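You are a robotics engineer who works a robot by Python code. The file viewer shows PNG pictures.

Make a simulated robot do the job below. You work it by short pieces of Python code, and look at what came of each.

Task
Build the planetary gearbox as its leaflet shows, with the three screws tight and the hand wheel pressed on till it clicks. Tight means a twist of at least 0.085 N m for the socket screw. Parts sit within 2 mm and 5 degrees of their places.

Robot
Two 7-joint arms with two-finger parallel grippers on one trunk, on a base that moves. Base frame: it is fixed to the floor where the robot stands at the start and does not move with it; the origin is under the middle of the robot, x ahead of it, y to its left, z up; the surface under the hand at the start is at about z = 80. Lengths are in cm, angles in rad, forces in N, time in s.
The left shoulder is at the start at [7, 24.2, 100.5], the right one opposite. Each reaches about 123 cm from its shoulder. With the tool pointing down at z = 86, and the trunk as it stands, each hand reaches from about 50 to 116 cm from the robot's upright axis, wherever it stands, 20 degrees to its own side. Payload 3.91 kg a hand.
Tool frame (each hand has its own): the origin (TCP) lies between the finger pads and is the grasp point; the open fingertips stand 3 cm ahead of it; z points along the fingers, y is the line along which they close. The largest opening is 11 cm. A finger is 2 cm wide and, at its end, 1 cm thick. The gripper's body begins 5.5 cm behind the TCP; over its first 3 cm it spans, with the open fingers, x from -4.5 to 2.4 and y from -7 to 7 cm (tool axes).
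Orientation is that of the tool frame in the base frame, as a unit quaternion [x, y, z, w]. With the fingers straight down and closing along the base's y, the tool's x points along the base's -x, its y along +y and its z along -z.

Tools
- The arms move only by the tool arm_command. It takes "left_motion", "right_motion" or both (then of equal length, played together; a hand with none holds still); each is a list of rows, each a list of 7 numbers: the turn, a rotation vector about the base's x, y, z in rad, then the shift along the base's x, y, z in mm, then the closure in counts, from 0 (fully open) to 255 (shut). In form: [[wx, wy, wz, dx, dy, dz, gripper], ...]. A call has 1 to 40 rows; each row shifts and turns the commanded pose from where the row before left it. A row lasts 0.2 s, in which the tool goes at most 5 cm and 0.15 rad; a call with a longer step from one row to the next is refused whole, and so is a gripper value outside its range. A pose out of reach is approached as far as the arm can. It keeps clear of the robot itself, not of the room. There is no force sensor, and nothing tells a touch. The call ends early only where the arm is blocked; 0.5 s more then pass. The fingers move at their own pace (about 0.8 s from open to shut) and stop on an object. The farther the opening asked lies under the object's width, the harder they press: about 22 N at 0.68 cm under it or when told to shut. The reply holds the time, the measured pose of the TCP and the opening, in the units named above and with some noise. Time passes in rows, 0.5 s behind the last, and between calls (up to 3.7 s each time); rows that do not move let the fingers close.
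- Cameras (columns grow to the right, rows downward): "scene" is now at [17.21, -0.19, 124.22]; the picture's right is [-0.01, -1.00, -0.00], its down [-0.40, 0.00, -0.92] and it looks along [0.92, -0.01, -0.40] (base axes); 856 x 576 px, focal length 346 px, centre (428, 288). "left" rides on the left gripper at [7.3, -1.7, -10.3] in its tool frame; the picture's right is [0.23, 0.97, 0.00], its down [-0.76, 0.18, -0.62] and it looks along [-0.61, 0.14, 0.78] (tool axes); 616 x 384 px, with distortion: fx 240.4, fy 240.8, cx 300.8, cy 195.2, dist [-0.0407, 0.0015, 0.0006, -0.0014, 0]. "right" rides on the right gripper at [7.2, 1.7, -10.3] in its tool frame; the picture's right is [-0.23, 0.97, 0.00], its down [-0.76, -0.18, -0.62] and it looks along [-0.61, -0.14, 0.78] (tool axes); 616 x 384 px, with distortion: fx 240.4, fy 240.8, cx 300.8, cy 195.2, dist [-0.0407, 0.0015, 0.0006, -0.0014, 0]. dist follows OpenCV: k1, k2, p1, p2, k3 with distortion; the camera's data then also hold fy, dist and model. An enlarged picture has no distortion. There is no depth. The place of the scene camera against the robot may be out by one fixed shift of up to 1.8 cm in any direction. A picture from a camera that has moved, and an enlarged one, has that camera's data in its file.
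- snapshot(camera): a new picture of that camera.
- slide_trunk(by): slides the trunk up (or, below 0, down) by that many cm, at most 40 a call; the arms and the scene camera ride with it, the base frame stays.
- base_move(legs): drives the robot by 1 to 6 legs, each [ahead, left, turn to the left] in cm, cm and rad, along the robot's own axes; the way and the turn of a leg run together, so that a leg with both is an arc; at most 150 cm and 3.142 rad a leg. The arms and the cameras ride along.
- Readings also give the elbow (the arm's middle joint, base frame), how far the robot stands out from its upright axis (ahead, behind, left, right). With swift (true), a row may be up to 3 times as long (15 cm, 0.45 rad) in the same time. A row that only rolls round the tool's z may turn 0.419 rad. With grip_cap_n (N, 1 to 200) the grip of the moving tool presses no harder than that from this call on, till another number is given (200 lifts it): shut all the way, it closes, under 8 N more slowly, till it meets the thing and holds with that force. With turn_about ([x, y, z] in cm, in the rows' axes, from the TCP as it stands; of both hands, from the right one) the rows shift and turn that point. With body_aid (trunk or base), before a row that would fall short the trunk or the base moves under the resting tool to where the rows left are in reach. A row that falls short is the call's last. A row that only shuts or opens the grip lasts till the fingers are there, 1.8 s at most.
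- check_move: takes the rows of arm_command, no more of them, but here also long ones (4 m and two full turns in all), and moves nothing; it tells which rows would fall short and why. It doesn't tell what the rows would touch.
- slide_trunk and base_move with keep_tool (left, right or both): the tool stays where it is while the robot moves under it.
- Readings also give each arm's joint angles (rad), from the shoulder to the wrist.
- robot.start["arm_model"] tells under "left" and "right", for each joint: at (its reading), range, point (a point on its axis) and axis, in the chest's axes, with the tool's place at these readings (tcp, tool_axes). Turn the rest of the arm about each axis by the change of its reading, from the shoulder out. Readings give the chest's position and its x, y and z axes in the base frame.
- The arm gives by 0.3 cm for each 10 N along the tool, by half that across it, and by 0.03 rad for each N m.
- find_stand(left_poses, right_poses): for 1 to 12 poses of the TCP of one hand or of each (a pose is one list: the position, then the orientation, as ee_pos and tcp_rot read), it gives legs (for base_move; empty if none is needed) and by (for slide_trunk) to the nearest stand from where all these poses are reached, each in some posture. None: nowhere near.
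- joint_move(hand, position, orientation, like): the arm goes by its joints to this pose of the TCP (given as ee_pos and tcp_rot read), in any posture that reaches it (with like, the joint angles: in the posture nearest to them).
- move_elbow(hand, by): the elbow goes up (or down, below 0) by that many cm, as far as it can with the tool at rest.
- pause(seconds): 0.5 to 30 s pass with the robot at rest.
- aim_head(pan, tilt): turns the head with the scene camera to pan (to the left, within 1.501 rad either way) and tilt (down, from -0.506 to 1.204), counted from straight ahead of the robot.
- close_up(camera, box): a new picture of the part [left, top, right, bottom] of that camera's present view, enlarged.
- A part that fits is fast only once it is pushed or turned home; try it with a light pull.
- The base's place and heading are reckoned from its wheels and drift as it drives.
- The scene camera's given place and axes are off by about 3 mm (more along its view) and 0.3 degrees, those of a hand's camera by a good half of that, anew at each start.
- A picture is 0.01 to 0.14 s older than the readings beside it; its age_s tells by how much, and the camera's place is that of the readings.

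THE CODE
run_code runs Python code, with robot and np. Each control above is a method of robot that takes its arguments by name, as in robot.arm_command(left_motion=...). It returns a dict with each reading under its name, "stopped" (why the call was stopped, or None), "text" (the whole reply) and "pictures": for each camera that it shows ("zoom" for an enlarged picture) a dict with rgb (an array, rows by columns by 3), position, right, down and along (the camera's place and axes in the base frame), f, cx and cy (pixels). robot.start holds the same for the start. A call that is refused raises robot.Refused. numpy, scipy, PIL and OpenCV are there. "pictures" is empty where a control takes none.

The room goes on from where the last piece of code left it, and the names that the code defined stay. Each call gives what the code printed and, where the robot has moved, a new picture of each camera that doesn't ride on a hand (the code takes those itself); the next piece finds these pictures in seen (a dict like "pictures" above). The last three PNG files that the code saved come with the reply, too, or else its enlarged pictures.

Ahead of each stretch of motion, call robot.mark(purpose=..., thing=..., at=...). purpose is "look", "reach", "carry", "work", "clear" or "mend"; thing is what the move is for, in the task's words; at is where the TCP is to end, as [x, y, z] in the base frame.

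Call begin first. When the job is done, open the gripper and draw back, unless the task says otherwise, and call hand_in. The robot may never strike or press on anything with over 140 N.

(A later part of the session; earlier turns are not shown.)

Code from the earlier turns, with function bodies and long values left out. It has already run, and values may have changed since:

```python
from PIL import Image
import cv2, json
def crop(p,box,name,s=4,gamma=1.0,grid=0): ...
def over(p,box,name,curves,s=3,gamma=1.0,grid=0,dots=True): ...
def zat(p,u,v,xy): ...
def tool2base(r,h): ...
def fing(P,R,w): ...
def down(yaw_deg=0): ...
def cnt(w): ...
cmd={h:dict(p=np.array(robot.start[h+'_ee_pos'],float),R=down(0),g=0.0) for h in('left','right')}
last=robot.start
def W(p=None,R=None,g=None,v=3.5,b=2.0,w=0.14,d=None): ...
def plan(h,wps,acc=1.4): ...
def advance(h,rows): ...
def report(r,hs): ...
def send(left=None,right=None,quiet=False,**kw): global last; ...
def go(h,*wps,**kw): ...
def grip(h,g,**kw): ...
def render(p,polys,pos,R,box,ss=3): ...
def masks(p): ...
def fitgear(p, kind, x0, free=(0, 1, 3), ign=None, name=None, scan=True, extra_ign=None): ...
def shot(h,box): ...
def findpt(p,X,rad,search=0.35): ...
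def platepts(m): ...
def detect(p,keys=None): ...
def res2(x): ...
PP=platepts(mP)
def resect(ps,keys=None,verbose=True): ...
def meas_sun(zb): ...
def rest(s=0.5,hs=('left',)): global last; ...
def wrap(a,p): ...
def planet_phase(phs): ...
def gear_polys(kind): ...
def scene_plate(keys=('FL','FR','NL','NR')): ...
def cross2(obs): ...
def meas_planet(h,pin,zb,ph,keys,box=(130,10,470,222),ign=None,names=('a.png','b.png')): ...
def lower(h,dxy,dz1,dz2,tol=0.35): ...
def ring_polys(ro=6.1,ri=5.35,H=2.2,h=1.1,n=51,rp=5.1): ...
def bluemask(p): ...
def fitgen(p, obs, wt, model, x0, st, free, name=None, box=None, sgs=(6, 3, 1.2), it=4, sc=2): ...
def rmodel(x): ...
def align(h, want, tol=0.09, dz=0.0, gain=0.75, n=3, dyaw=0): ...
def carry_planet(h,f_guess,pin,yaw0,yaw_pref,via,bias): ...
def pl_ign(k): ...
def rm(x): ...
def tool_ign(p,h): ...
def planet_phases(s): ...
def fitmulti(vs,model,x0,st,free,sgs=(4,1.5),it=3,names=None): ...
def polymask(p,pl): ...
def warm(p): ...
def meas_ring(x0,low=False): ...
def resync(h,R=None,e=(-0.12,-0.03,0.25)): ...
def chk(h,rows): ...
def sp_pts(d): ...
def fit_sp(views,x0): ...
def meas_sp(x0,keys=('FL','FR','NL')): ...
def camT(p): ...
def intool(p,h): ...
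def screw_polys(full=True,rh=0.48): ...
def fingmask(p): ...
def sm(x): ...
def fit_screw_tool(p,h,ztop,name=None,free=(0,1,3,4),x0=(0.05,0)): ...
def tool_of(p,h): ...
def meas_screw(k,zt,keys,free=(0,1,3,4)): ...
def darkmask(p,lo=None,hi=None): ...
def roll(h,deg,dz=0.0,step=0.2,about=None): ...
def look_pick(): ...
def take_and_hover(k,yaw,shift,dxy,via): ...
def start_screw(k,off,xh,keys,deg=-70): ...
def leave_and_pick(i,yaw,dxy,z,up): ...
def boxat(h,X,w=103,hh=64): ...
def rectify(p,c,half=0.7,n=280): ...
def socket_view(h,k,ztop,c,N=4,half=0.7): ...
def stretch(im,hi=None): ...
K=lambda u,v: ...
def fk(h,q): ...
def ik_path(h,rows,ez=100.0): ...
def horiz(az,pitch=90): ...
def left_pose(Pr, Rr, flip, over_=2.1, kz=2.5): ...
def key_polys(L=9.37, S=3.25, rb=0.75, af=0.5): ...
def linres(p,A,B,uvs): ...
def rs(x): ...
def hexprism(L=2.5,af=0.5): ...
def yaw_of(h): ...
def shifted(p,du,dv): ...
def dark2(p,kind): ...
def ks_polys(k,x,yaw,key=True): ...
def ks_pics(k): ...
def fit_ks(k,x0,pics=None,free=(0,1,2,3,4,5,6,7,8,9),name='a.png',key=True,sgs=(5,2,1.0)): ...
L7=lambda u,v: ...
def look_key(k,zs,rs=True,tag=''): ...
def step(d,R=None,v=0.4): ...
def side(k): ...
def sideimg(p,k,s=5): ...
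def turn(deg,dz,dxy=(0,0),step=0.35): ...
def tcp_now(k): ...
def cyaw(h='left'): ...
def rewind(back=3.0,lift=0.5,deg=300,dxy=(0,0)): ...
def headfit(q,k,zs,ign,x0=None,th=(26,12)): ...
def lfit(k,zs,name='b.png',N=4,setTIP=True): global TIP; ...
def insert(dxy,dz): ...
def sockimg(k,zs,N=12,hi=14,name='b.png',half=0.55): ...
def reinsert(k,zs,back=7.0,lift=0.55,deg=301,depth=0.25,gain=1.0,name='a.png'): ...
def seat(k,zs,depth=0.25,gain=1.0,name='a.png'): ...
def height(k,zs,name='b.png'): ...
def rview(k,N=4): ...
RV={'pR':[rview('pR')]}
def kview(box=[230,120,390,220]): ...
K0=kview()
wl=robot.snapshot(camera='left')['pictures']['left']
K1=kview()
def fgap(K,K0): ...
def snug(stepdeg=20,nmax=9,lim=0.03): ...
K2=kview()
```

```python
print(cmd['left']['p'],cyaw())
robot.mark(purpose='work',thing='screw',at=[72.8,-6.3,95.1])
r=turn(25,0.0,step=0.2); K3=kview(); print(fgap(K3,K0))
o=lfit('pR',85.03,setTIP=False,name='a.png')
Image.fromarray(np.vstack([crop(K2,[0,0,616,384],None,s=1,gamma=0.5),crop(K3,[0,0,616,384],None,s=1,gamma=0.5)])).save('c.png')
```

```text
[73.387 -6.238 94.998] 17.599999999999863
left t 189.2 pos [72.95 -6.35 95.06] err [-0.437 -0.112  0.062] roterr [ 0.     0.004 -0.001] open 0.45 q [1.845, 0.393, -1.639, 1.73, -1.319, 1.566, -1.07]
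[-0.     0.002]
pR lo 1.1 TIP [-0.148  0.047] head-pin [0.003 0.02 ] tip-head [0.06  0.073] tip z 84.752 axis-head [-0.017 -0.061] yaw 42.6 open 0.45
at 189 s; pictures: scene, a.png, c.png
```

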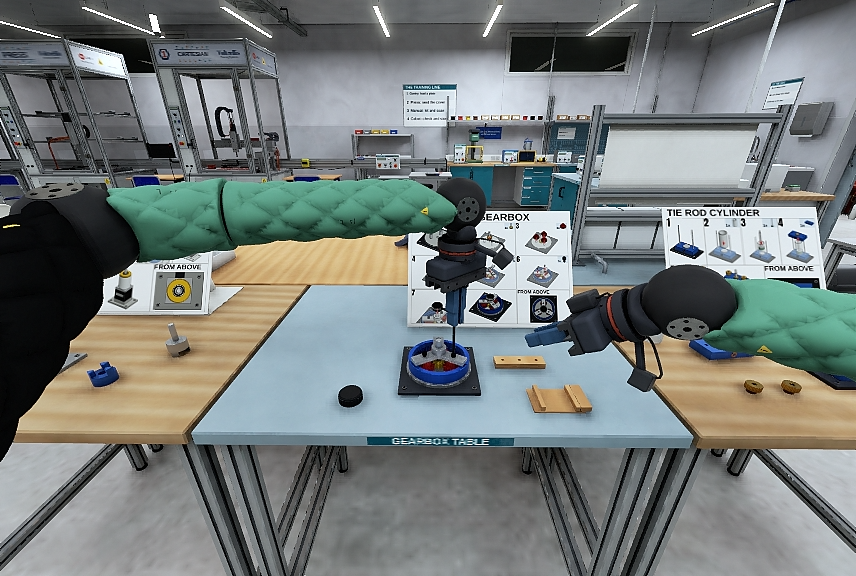

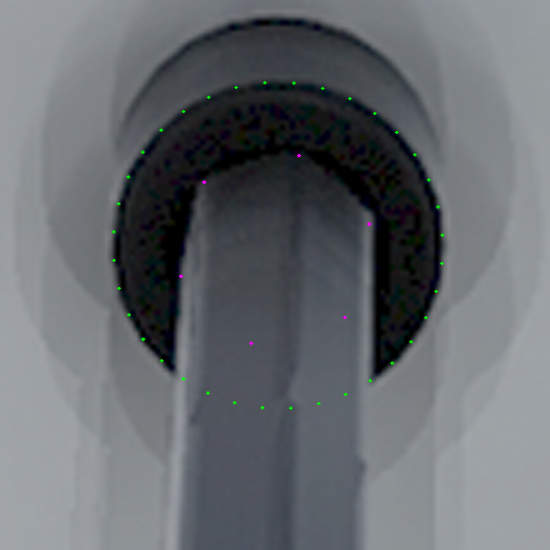

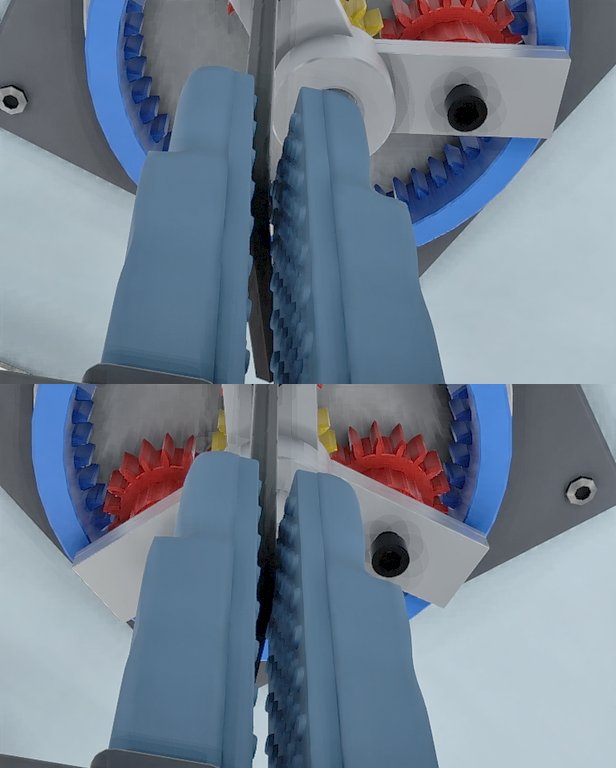

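```python
p0=cmd['left']['p'].copy(); tg=np.array([PP['pL'][0]+0.59,PP['pL'][1]+0.07,95.92])
robot.mark(purpose='reach',thing='screw',at=[72.9,-0.6,95.9])
wps=[W(p=p0+[0,0,0.8],v=0.4,b=0.2),W(p=p0+[0,0.6,1.45],R=down(75),b=0.4,w=0.145),W(p=[tg[0],tg[1]-0.6,96.45],R=down(195),b=0.4,w=0.145),W(p=tg,R=down(229.8),w=0.145)]
rows=plan('left',wps); print(len(rows))
if chk('left',rows):
    send(left=rows); TIP=np.array([0.0,-0.02,10.33]); o=lfit('pL',85.39,name='a.png'); q=sockimg('pL',85.39)
```

```text
25
left t 194.6 pos [73.14 -0.52 95.85] err [-0.368  0.014 -0.07 ] roterr [-0.004  0.005 -0.006] open 0.45 q [2.121, 0.435, -1.979, 1.782, -1.108, 1.328, 2.051]
pL lo 1.0 TIP [ 0.019 -0.007] head-pin [ 0.004 -0.021] tip-head [-0.035 -0.093] tip z 85.600 axis-head [-0.042 -0.112] yaw -130.6 open 0.45
at 195 s; pictures: scene, a.png, b.png
```

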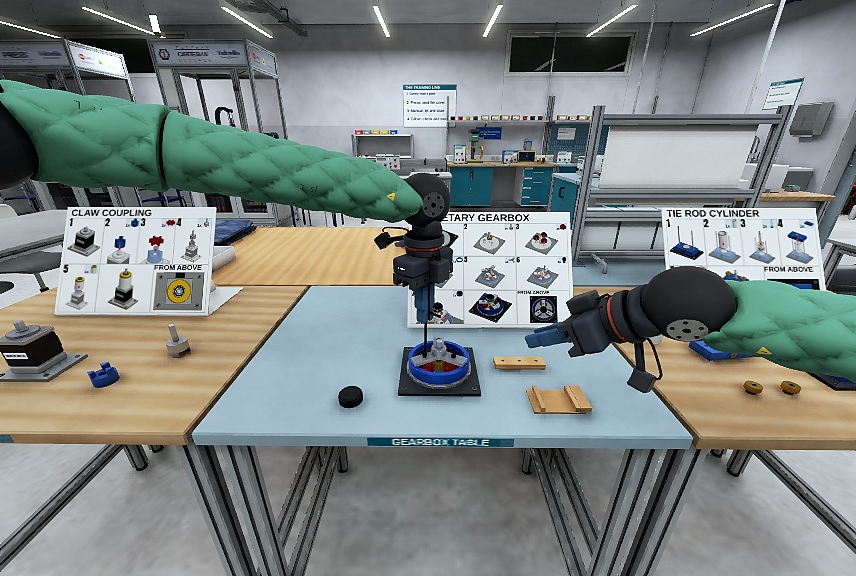

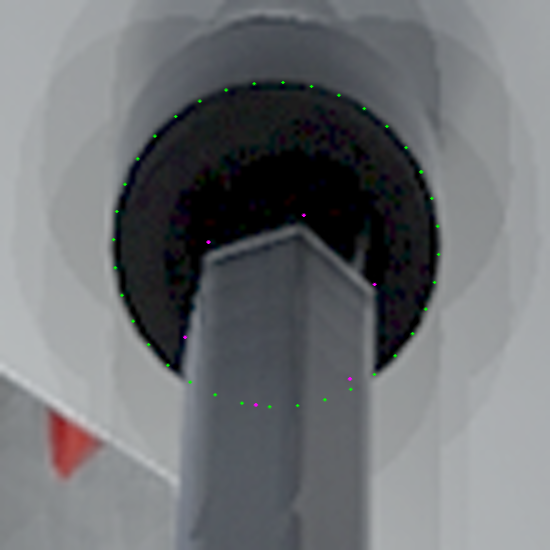

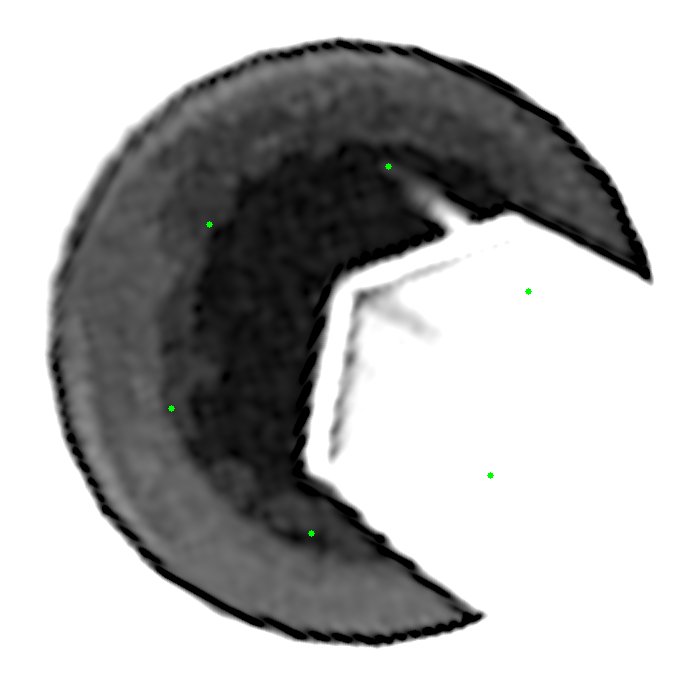

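```python
robot.mark(purpose='work',thing='screw',at=[72.9,-0.6,95.4])
ok=seat('pL',85.39,depth=0.25); print(ok)
```

```text
pL lo 0.9 TIP [ 0.018 -0.007] head-pin [ 0.005 -0.022] tip-head [-0.036 -0.093] tip z 85.600 axis-head [-0.042 -0.112] yaw -130.6 open 0.45
left t 195.7 pos [73.17 -0.56 95.42] err [-0.391 -0.138  0.02 ] roterr [-0.002 -0.001 -0.003] open 0.45 q [2.117, 0.435, -1.984, 1.784, -1.117, 1.323, 2.056]
pL lo 1.2 TIP [-0.136 -0.021] head-pin [ 0.004 -0.02 ] tip-head [-0.045 -0.081] tip z 85.117 axis-head [0.059 0.009] yaw -130.4 open 0.45
depth 0.273 cmd [73.561 -0.422 95.4  ] -130.2
True
at 196 s; pictures: scene, a.png
```

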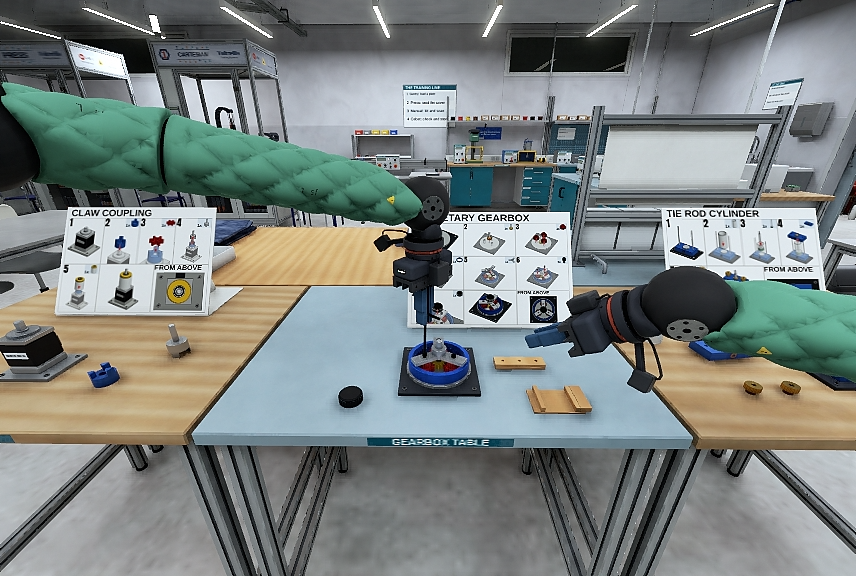

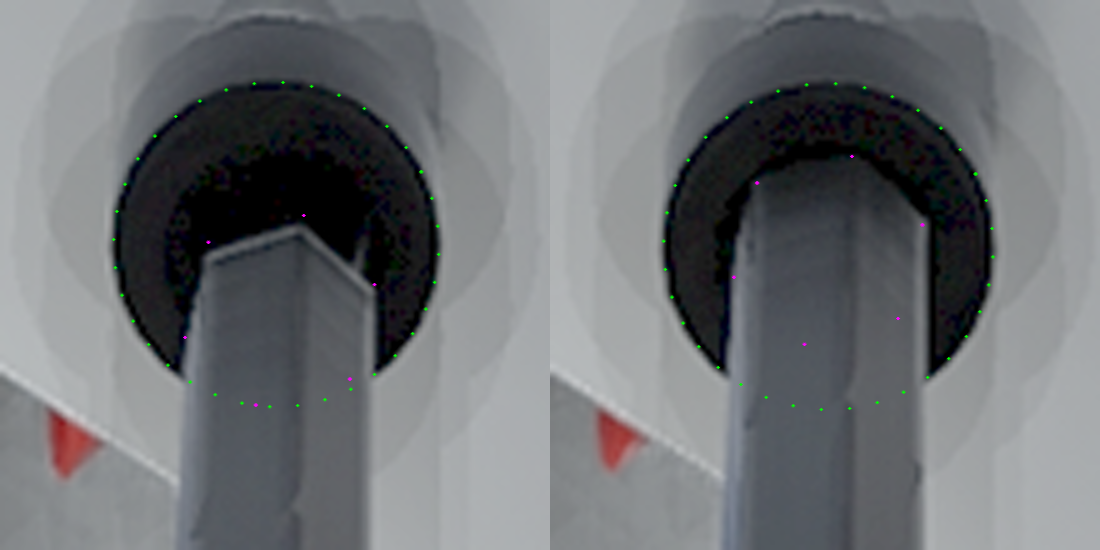

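```python
RV['pL']=[rview('pL')]
r=turn(-290.2,-0.14,dxy=(-0.03,0))
if r and not r['stopped']:
    RV['pL'].append(rview('pL')); x=height('pL',85.33,name=None)
    Image.fromarray(np.hstack([v[0] for v in RV['pL'][-2:]])).save('b.png')
    ok=reinsert('pL',85.31,lift=0.62,deg=302); print(ok)
```

```text
left t 199.3 pos [72.98 -0.51 95.31] err [-0.551 -0.088  0.05 ] roterr [ 0.002 -0.004 -0.009] open 0.45 q [1.759, 0.497, -1.534, 1.791, -1.391, 1.653, -2.899]
axis at tip level - pin [0.053 0.081] z 85.056 n 3
pL key off [0.006 0.007] tip z 85.056 screw top 85.387 tilt [1.444 0.587] shifts [-2.52  10.439 -0.434  0.374]
left t 203.6 pos [73.1  -0.47 95.91] err [-0.431 -0.048  0.03 ] roterr [ 0.003  0.002 -0.001] open 0.45 q [2.157, 0.417, -2.03, 1.782, -1.08, 1.297, 2.367]
pL lo 1.0 TIP [-0.016 -0.039] head-pin [ 0.001 -0.023] tip-head [-0.004  0.121] tip z 85.627 axis-head [0.038 0.122] yaw -111.4 open 0.45
left t 204.7 pos [73.07 -0.44 95.33] err [-0.474  0.08   0.077] roterr [ 0.003 -0.001 -0.004] open 0.45 q [2.152, 0.417, -2.032, 1.784, -1.086, 1.29, 2.367]
pL lo 1.1 TIP [-0.138 -0.038] head-pin [ 0.013 -0.02 ] tip-head [-0.015 -0.066] tip z 85.098 axis-head [0.071 0.048] yaw -111.6 open 0.45
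depth 0.212 cmd [73.544 -0.52  95.253] -111.40000000000008
True
at 205 s; pictures: scene, b.png, a.png
```

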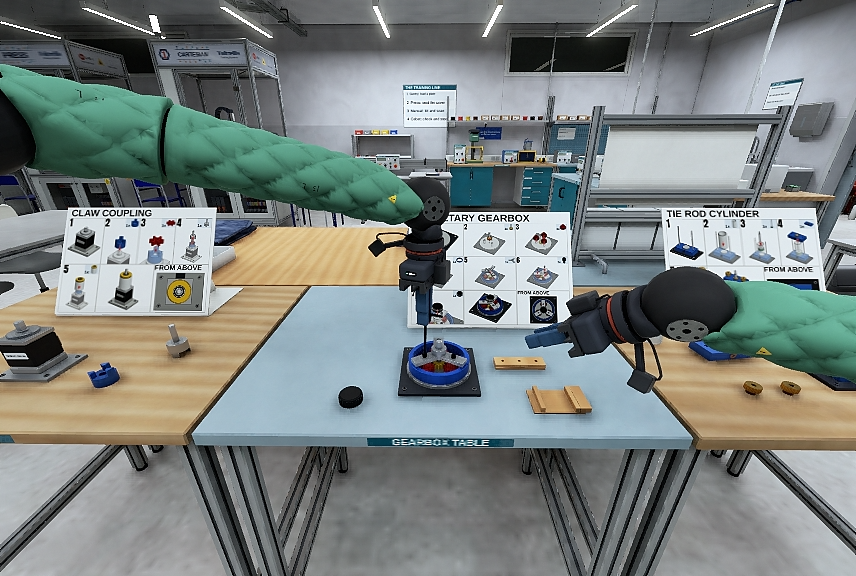

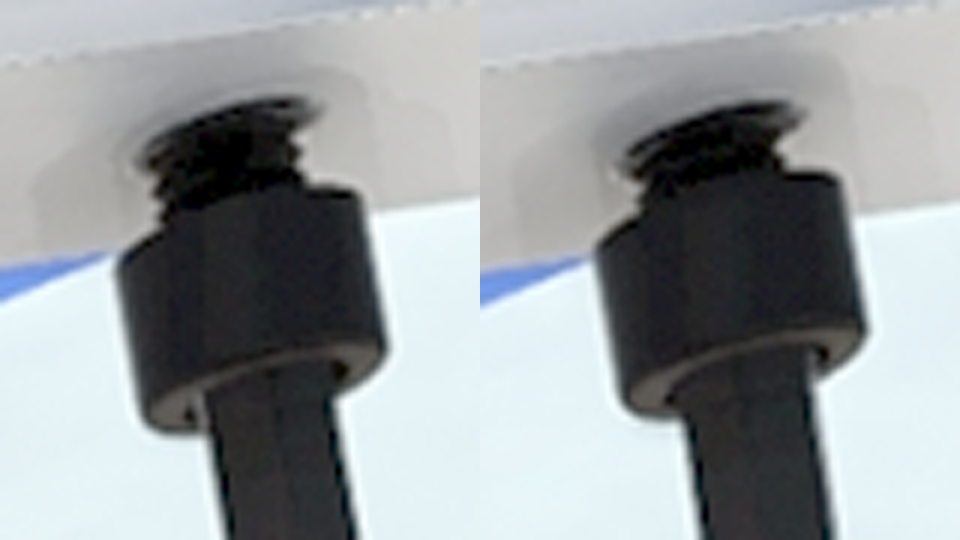

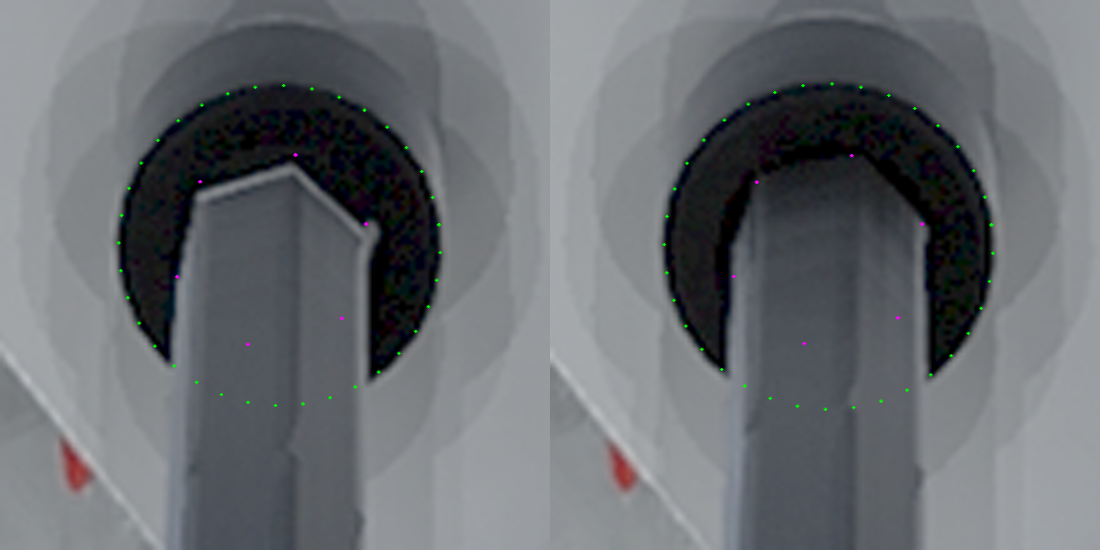

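```python
def cycle(k,zs_after,dz=-0.14,tag=''):
    dg=-((cyaw()+60.4)%360)
    r=turn(dg,dz)
    if r is None or r['stopped'] or last['left_opening']>0.5: print('stop'); return False
    RV[k].append(rview(k)); tcp_now(k)
    return reinsert(k,zs_after,lift=0.62,deg=302,depth=0.27,name='a%s.png'%tag)
ok=cycle('pL',85.25,tag='1'); print(ok)
if ok: ok=cycle('pL',85.167,tag='2'); print(ok)
Image.fromarray(np.hstack([v[0] for v in RV['pL'][-3:]])).save('b.png')
```

```text
left t 208.6 pos [73.13 -0.6  95.24] err [-0.414 -0.08   0.127] roterr [-0.002  0.001 -0.012] open 0.45 q [1.765, 0.494, -1.539, 1.784, -1.382, 1.649, -2.906]
axis at tip level - pin [ 0.121 -0.026] z 84.974 n 3
left t 212.7 pos [73.1  -0.5  95.73] err [-0.444  0.02  -0.003] roterr [ 0.004  0.005 -0.004] open 0.45 q [2.164, 0.414, -2.04, 1.782, -1.073, 1.288, 2.361]
pL lo 1.4 TIP [ 0.123 -0.046] head-pin [ 0.022 -0.018] tip-head [0.029 0.187] tip z 85.489 axis-head [0.026 0.056] yaw -111.6 open 0.45
left t 213.8 pos [73.04 -0.72 95.3 ] err [-0.484 -0.036  0.135] roterr [ 0.003  0.002 -0.008] open 0.45 q [2.159, 0.41, -2.04, 1.782, -1.077, 1.283, 2.361]
pL lo 1.1 TIP [-0.015 -0.032] head-pin [ 0.009 -0.014] tip-head [-0.015 -0.096] tip z 84.957 axis-head [ 0.02  -0.094] yaw -111.9 open 0.45
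depth 0.293 cmd [73.524 -0.684 95.165] -111.40000000000008
True
left t 217.6 pos [73.1  -0.64 95.24] err [-0.424  0.044  0.215] roterr [ 0.002 -0.001 -0.009] open 0.45 q [1.763, 0.492, -1.543, 1.785, -1.388, 1.646, -2.902]
axis at tip level - pin [ 0.052 -0.15 ] z 84.872 n 4
left t 221.9 pos [73.12 -0.54 95.64] err [-0.404  0.144 -0.005] roterr [ 0.003  0.002 -0.006] open 0.45 q [2.164, 0.414, -2.04, 1.782, -1.072, 1.285, 2.358]
pL lo 1.9 TIP [0.214 0.005] head-pin [ 0.012 -0.012] tip-head [0.11  0.142] tip z 85.360 axis-head [ 0.026 -0.055] yaw -111.8 open 0.45
left t 223.0 pos [73.07 -0.96 95.34] err [-0.353 -0.158  0.218] roterr [ 0.003 -0.001 -0.006] open 0.45 q [2.161, 0.408, -2.039, 1.782, -1.073, 1.281, 2.363]
pL lo 1.1 TIP [0.207 0.004] head-pin [ 0.016 -0.013] tip-head [ 0.018 -0.138] tip z 85.231 axis-head [-0.063 -0.329] yaw -111.8 open 0.45
depth -0.064 cmd [73.423 -0.802 95.122] -111.40000000000008
False
at 223 s; pictures: scene, a1.png, a2.png, b.png
```

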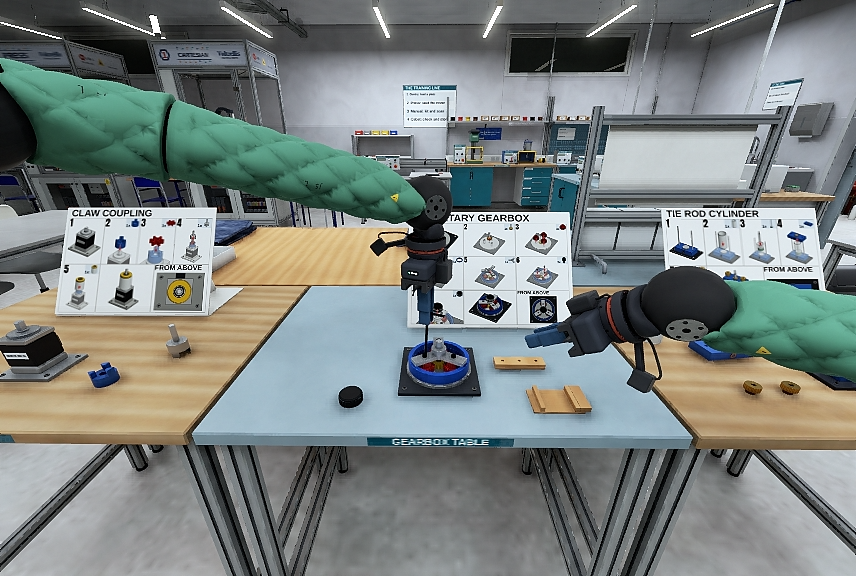

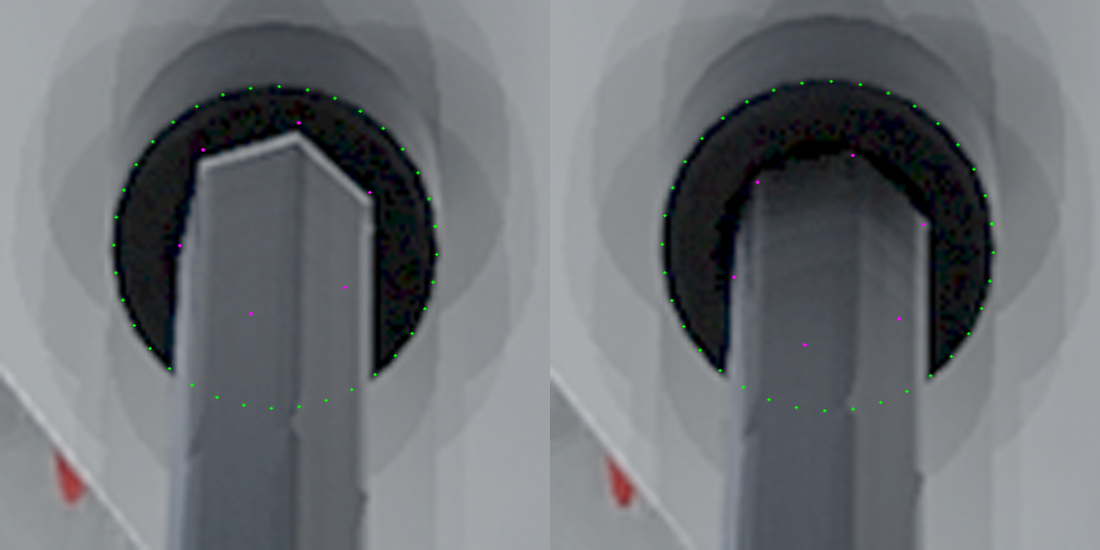

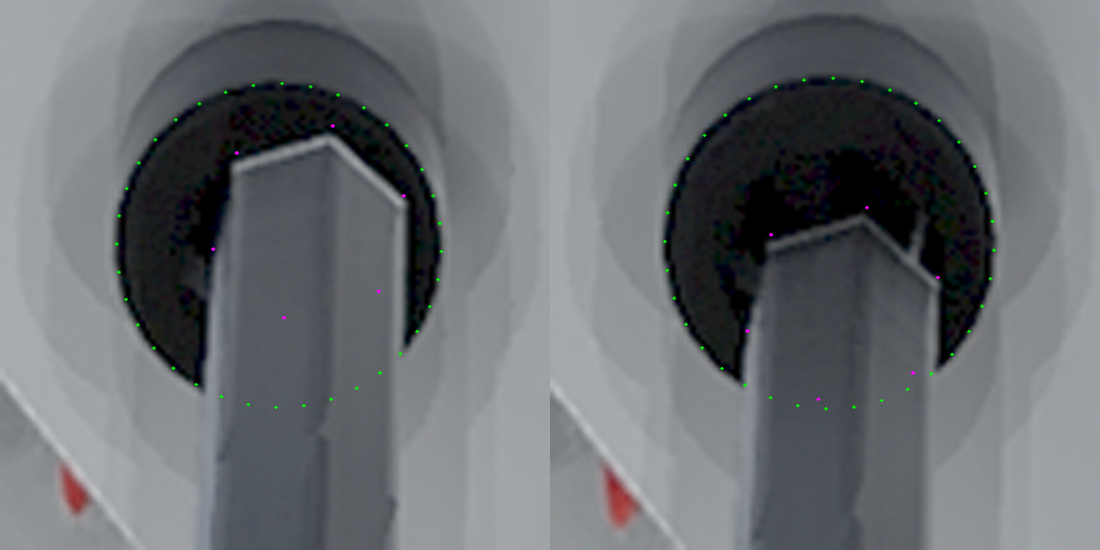

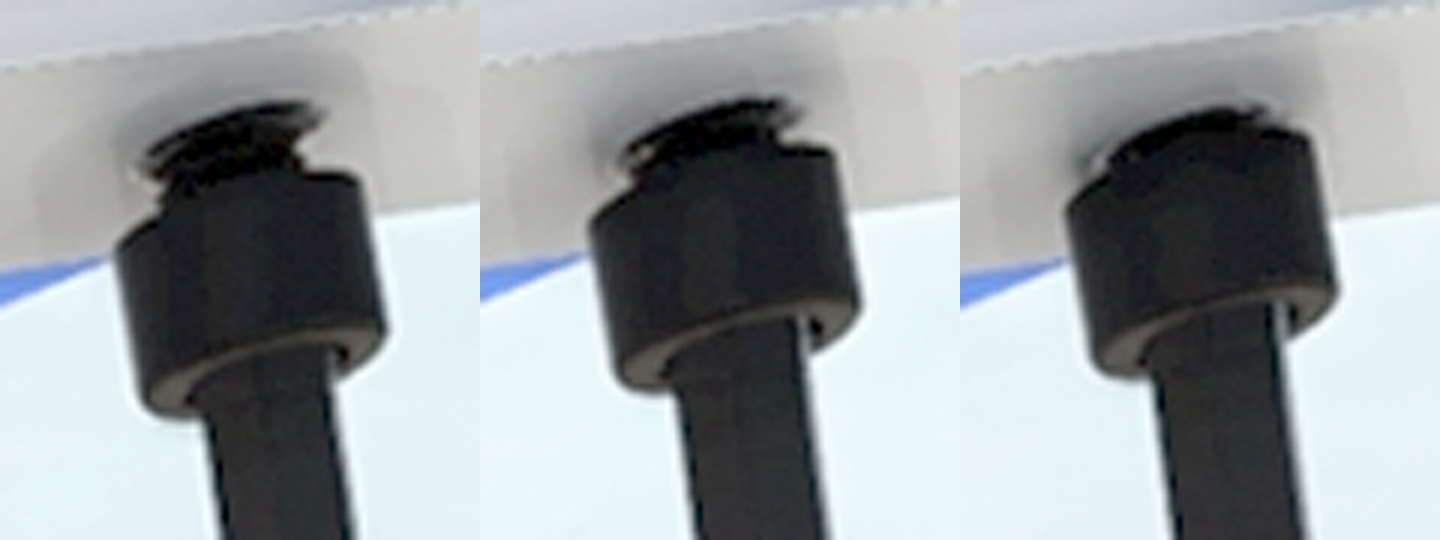

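```python
robot.mark(purpose='mend',thing='hex key',at=[72.9,-0.7,95.6])
r=send(left=[[0,0,0,0,0,2.5,255],[0,0,0,0,0,2.5,255],[0,0,0,0,1.2,0,255]])
o=lfit('pL',85.19,name='a.png'); print(cmd['left']['p'])
```

```text
left t 224.0 pos [72.99 -0.75 95.65] err [-0.433 -0.068  0.028] roterr [ 0.003  0.002 -0.006] open 0.45 q [2.164, 0.412, -2.037, 1.784, -1.072, 1.286, 2.361]
pL lo 1.1 TIP [ 0.217 -0.019] head-pin [ 0.01  -0.005] tip-head [-0.042  0.02 ] tip z 85.415 axis-head [-0.105 -0.189] yaw -111.8 open 0.45
[73.423 -0.682 95.622]
at 224 s; pictures: scene, a.png
```

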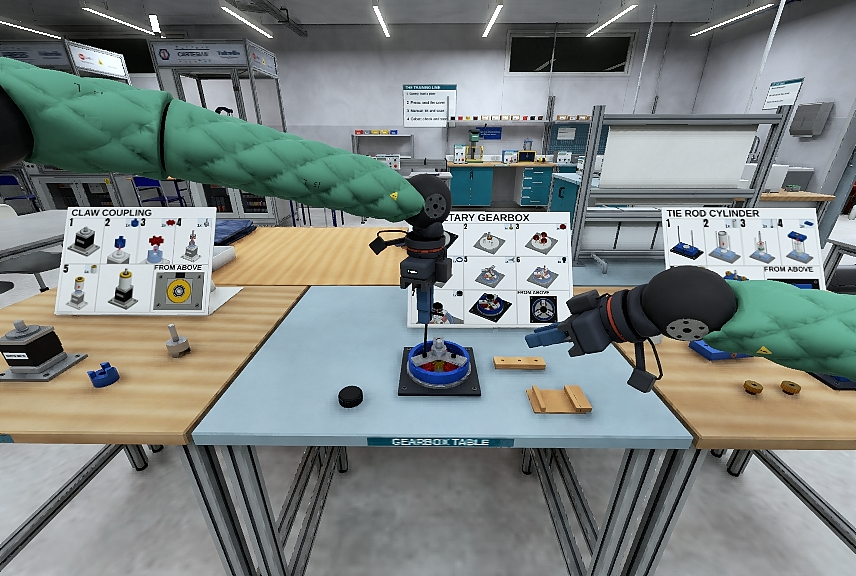

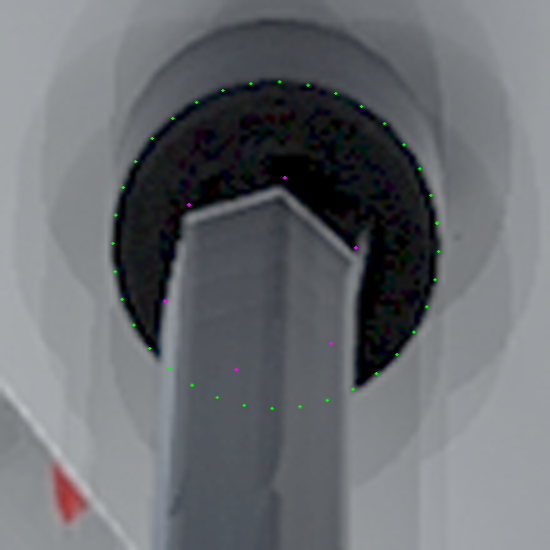

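```python
robot.mark(purpose='work',thing='screw',at=[72.9,-0.6,95.2])
r=insert((0.04,0.03),-0.53); o=lfit('pL',85.19,name='a.png',setTIP=False); print(cmd['left']['p'])
```

```text
left t 225.2 pos [72.98 -0.71 95.2 ] err [-0.483 -0.058  0.108] roterr [ 0.003  0.002 -0.006] open 0.45 q [2.159, 0.412, -2.04, 1.785, -1.077, 1.281, 2.363]
pL lo 1.0 TIP [0.081 0.011] head-pin [ 0.024 -0.001] tip-head [-0.023 -0.081] tip z 84.949 axis-head [-0.063 -0.152] yaw -111.8 open 0.45
[73.463 -0.652 95.092]
at 225 s; pictures: scene, a.png
```

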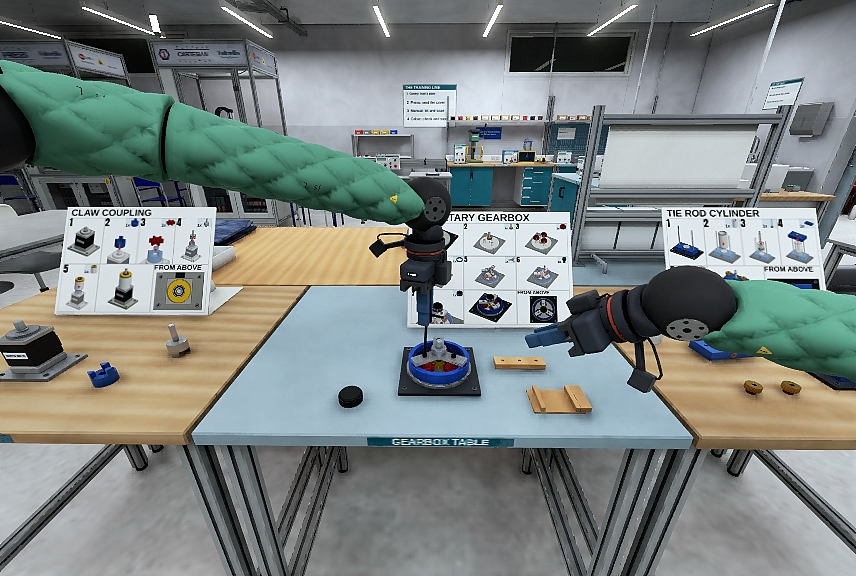

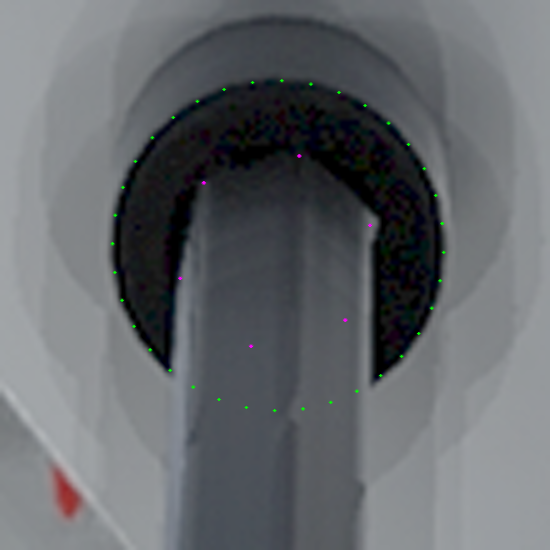

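```python
def cycle(k,zs_after,nom,dz=-0.14,tag=''):
    dg=-((cyaw()+60.4)%360)
    r=turn(dg,dz,dxy=np.array(nom)-cmd['left']['p'][:2])
    if r is None or r['stopped'] or last['left_opening']>0.5: print('stop'); return False
    RV[k].append(rview(k)); tcp_now(k)
    return reinsert(k,zs_after,lift=0.62,deg=302,depth=0.27,gain=0.85,name='a%s.png'%tag)
ok=cycle('pL',85.10,(73.48,-0.53)); print(ok)
Image.fromarray(np.hstack([v[0] for v in RV['pL'][-2:]]+[RV['pR'][1][0]])).save('b.png')
```

```text
left t 229.0 pos [73.13 -0.57 94.95] err [-0.35  -0.04  -0.002] roterr [ 0.001  0.002 -0.005] open 0.45 q [1.758, 0.496, -1.538, 1.787, -1.389, 1.648, -2.897]
axis at tip level - pin [ 0.076 -0.004] z 84.806 n 3
left t 233.3 pos [73.16 -0.56 95.67] err [-0.32  -0.03   0.098] roterr [ 0.001  0.003 -0.006] open 0.45 q [2.168, 0.412, -2.046, 1.785, -1.07, 1.279, 2.358]
pL lo 1.1 TIP [ 0.101 -0.028] head-pin [ 0.015 -0.01 ] tip-head [0.016 0.094] tip z 85.297 axis-head [ 0.004 -0.01 ] yaw -111.8 open 0.45
left t 234.5 pos [73.07 -0.69 94.97] err [-0.405 -0.1   -0.074] roterr [ 0.003  0.002 -0.004] open 0.45 q [2.164, 0.408, -2.049, 1.785, -1.075, 1.276, 2.363]
pL lo 1.1 TIP [-0.001 -0.   ] head-pin [ 0.014 -0.002] tip-head [-0.016 -0.111] tip z 84.799 axis-head [-0.015 -0.11 ] yaw -111.6 open 0.45
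depth 0.301 cmd [73.475 -0.59  95.044] -111.40000000000008
True
at 235 s; pictures: scene, a.png, b.png
```

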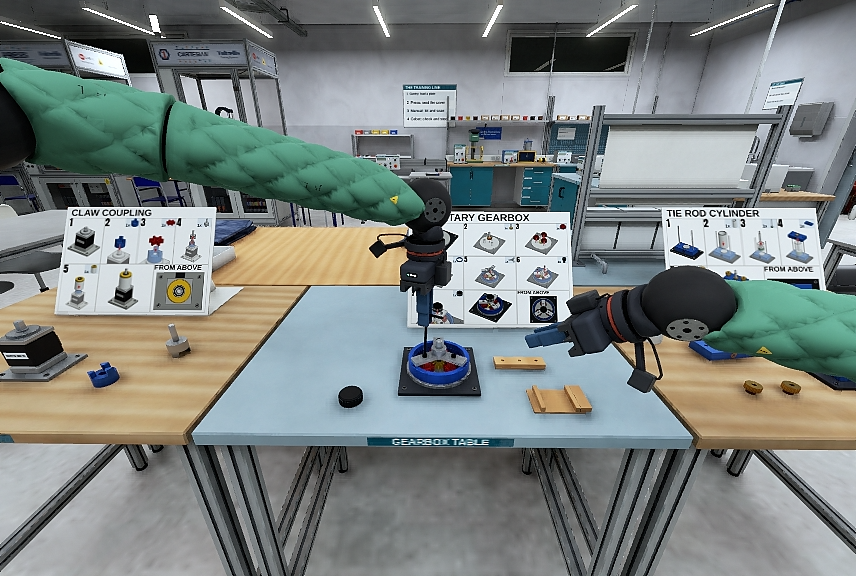

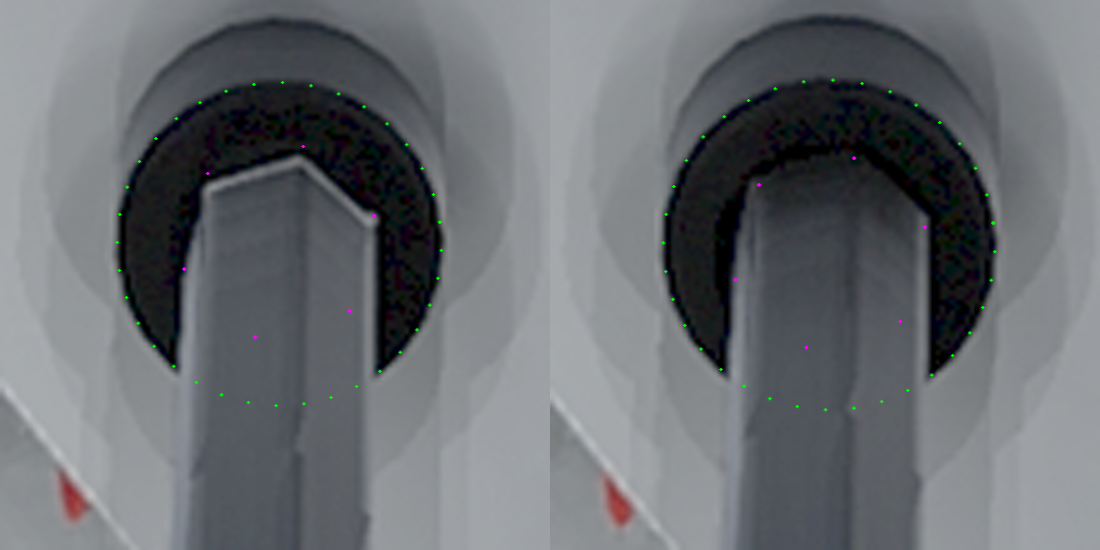

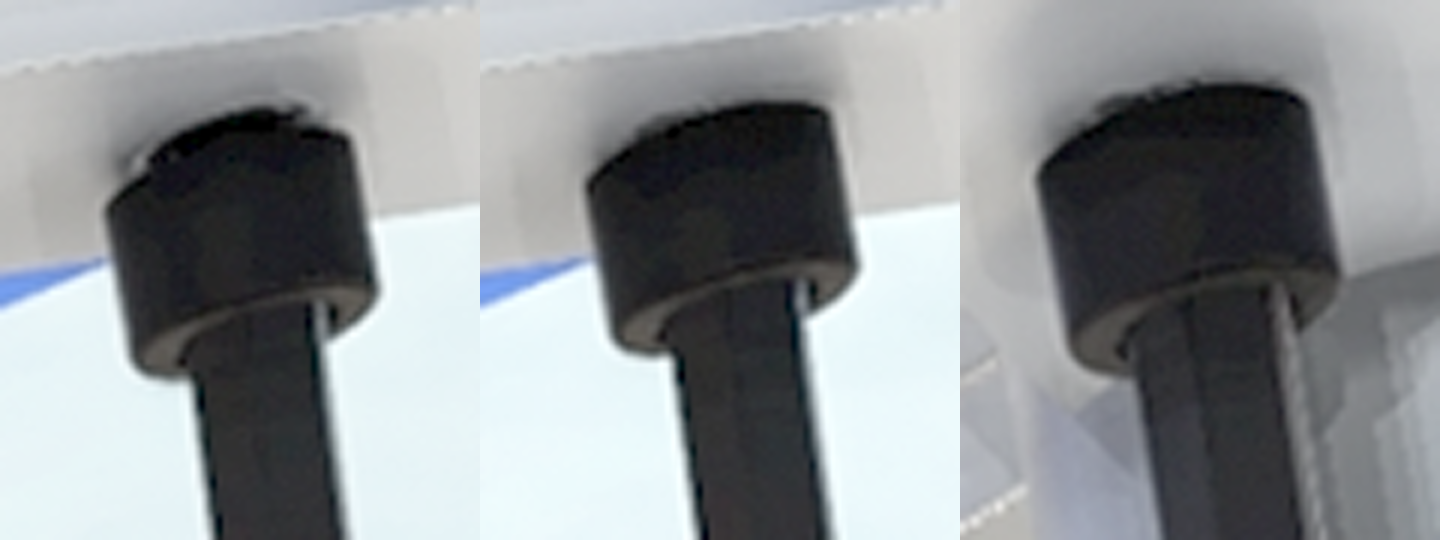

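```python
K0=kview()
r=turn(-145,-0.07,dxy=(0.01,0.05)); K1=kview(); f=fgap(K1,K0); print(f)
if f[1]-f[0]<0.03: t=snug(); print(t)
K2=kview(); RV['pL'].append(rview('pL'))
Image.fromarray(np.hstack([v[0] for v in RV['pL'][-2:]])).save('b.png')
Image.fromarray(np.vstack([crop(K1,[0,0,616,384],None,s=1,gamma=0.5),crop(K2,[0,0,616,384],None,s=1,gamma=0.5)])).save('c.png')
o=lfit('pL',85.03,setTIP=False,name='a.png')
```

```text
left t 236.7 pos [72.92 -0.72 95.07] err [-0.565 -0.18   0.096] roterr [ 0.003 -0.005 -0.009] open 0.45 q [1.937, 0.482, -1.758, 1.791, -1.271, 1.489, -0.075]
[-0.073 -0.01 ]
pL lo 1.1 TIP [-0.07  -0.022] head-pin [-0.002  0.035] tip-head [-0.038  0.086] tip z 84.784 axis-head [-0.044  0.013] yaw 103.1 open 0.45
at 237 s; pictures: scene, b.png, c.png, a.png
```

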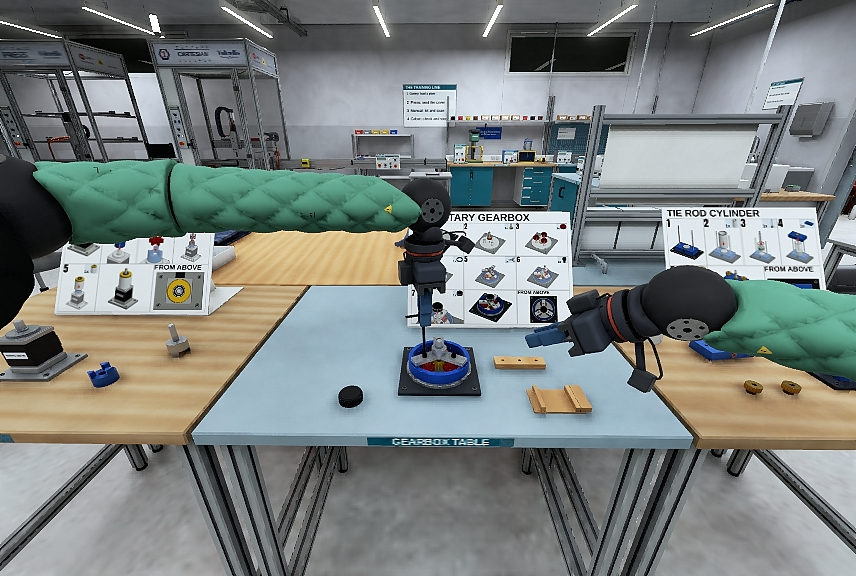

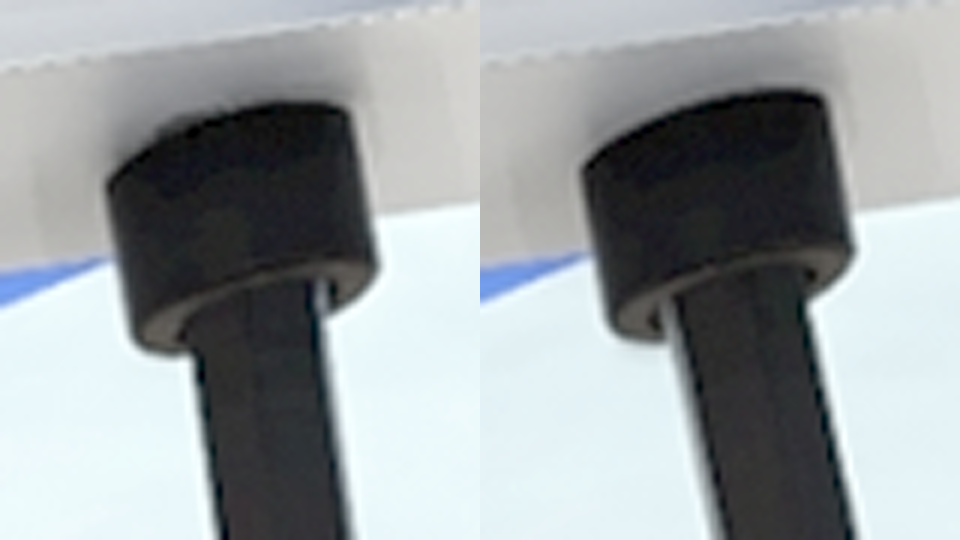

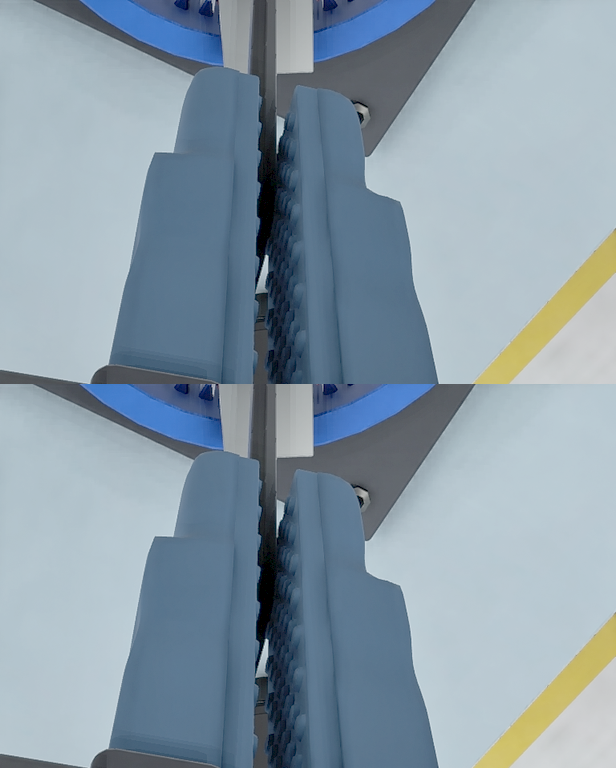

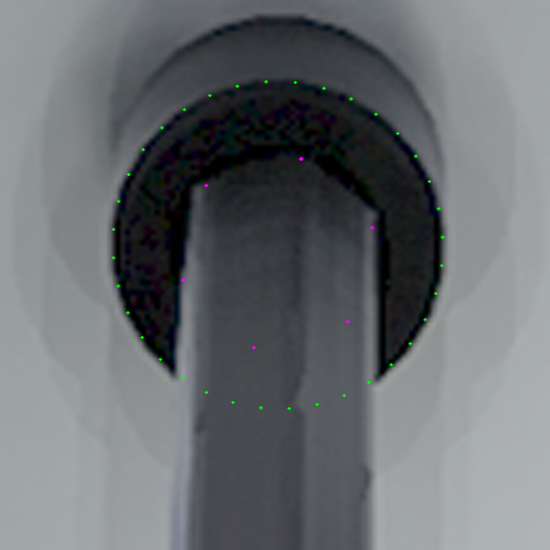

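```python
def snug(stepdeg=20,nmax=9,lim=0.54):
    for i in range(nmax):
        if last['left_joint angles'][6]-np.radians(stepdeg)<-2.93: print('end of roll'); return False
        rows=roll('left',-stepdeg,dz=-0.1*stepdeg/360,step=0.2)
        if not chk('left',rows): return False
        r=send(left=rows,quiet=True)
        print('yaw %.1f/%.1f'%(cyaw(),yaw_of('left')),'open',last['left_opening'])
        if r['stopped'] or last['left_opening']>0.495: return True
    return False
t=snug(); print(t)
K2=kview(); RV['pL'].append(rview('pL'))
Image.fromarray(np.hstack([v[0] for v in RV['pL'][-2:]])).save('b.png')
Image.fromarray(np.vstack([crop(K1,[0,0,616,384],None,s=1,gamma=0.5),crop(K2,[0,0,616,384],None,s=1,gamma=0.5)])).save('c.png')
o=lfit('pL',85.03,setTIP=False,name='a.png')
```

```text
yaw 83.6/83.0 open 0.45
yaw 63.6/63.4 open 0.45
yaw 43.6/43.4 open 0.45
yaw 23.6/23.8 open 0.57
True
pL lo 1.0 TIP [-0.105  0.068] head-pin [0.002 0.032] tip-head [0.101 0.048] tip z 84.740 axis-head [ 0.033 -0.056] yaw 23.8 open 0.57
at 240 s; pictures: scene, b.png, c.png, a.png
```

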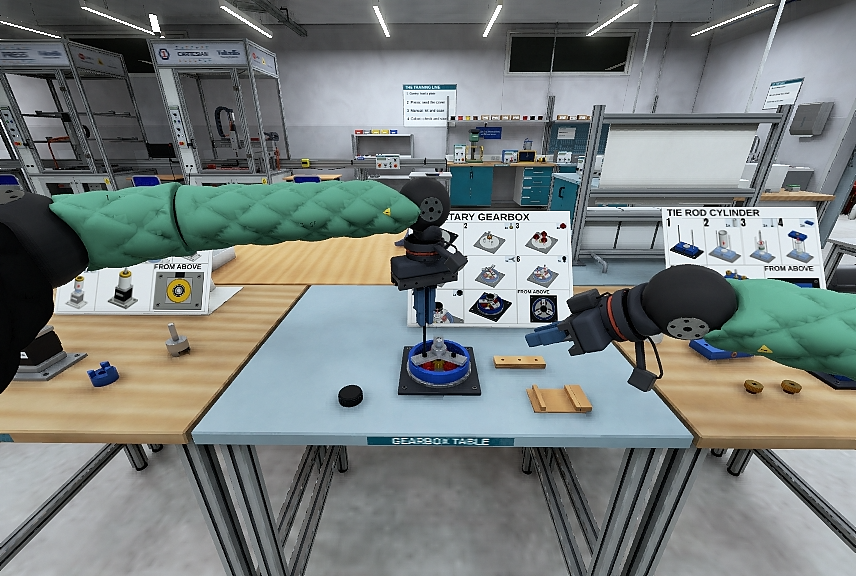

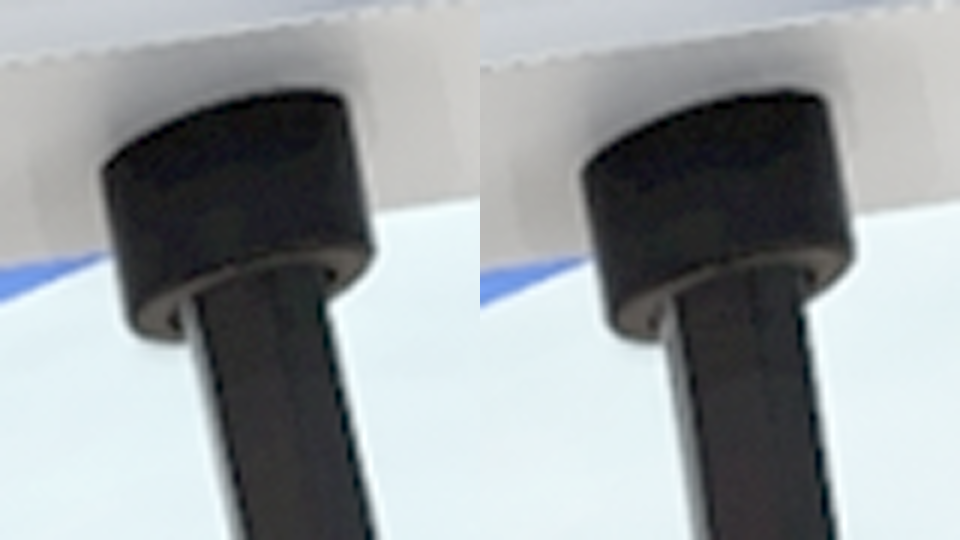

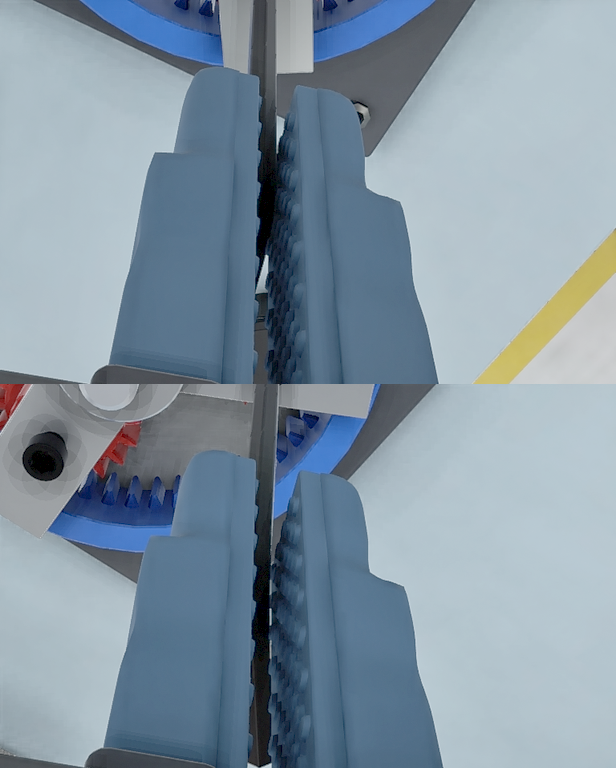

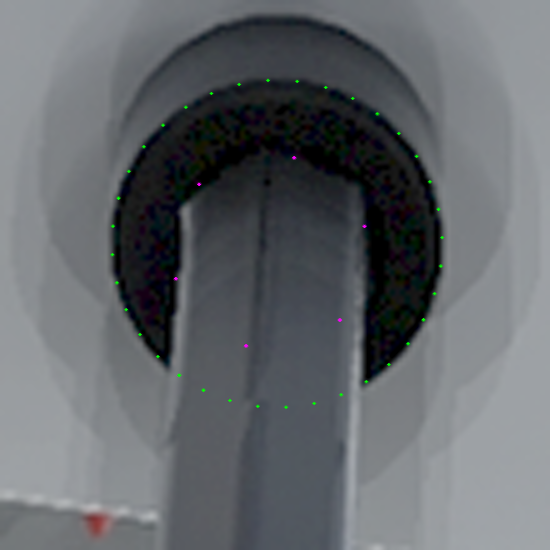

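```python
r=turn(-8,0,step=0.2)
o=lfit('pL',85.03,setTIP=False,name='a.png'); K3=kview()
Image.fromarray(np.vstack([crop(K2,[0,0,616,384],None,s=1,gamma=0.5),crop(K3,[0,0,616,384],None,s=1,gamma=0.5)])).save('c.png')
```

```text
left t 240.5 pos [72.98 -0.65 94.99] err [-0.505 -0.11   0.038] roterr [-0.006 -0.003  0.002] open 0.61 q [1.836, 0.496, -1.634, 1.789, -1.337, 1.571, -1.578]
pL lo 1.1 TIP [-0.092  0.14 ] head-pin [0.009 0.028] tip-head [0.093 0.029] tip z 84.738 axis-head [ 0.043 -0.131] yaw 15.7 open 0.61
at 240 s; pictures: scene, a.png, c.png
```

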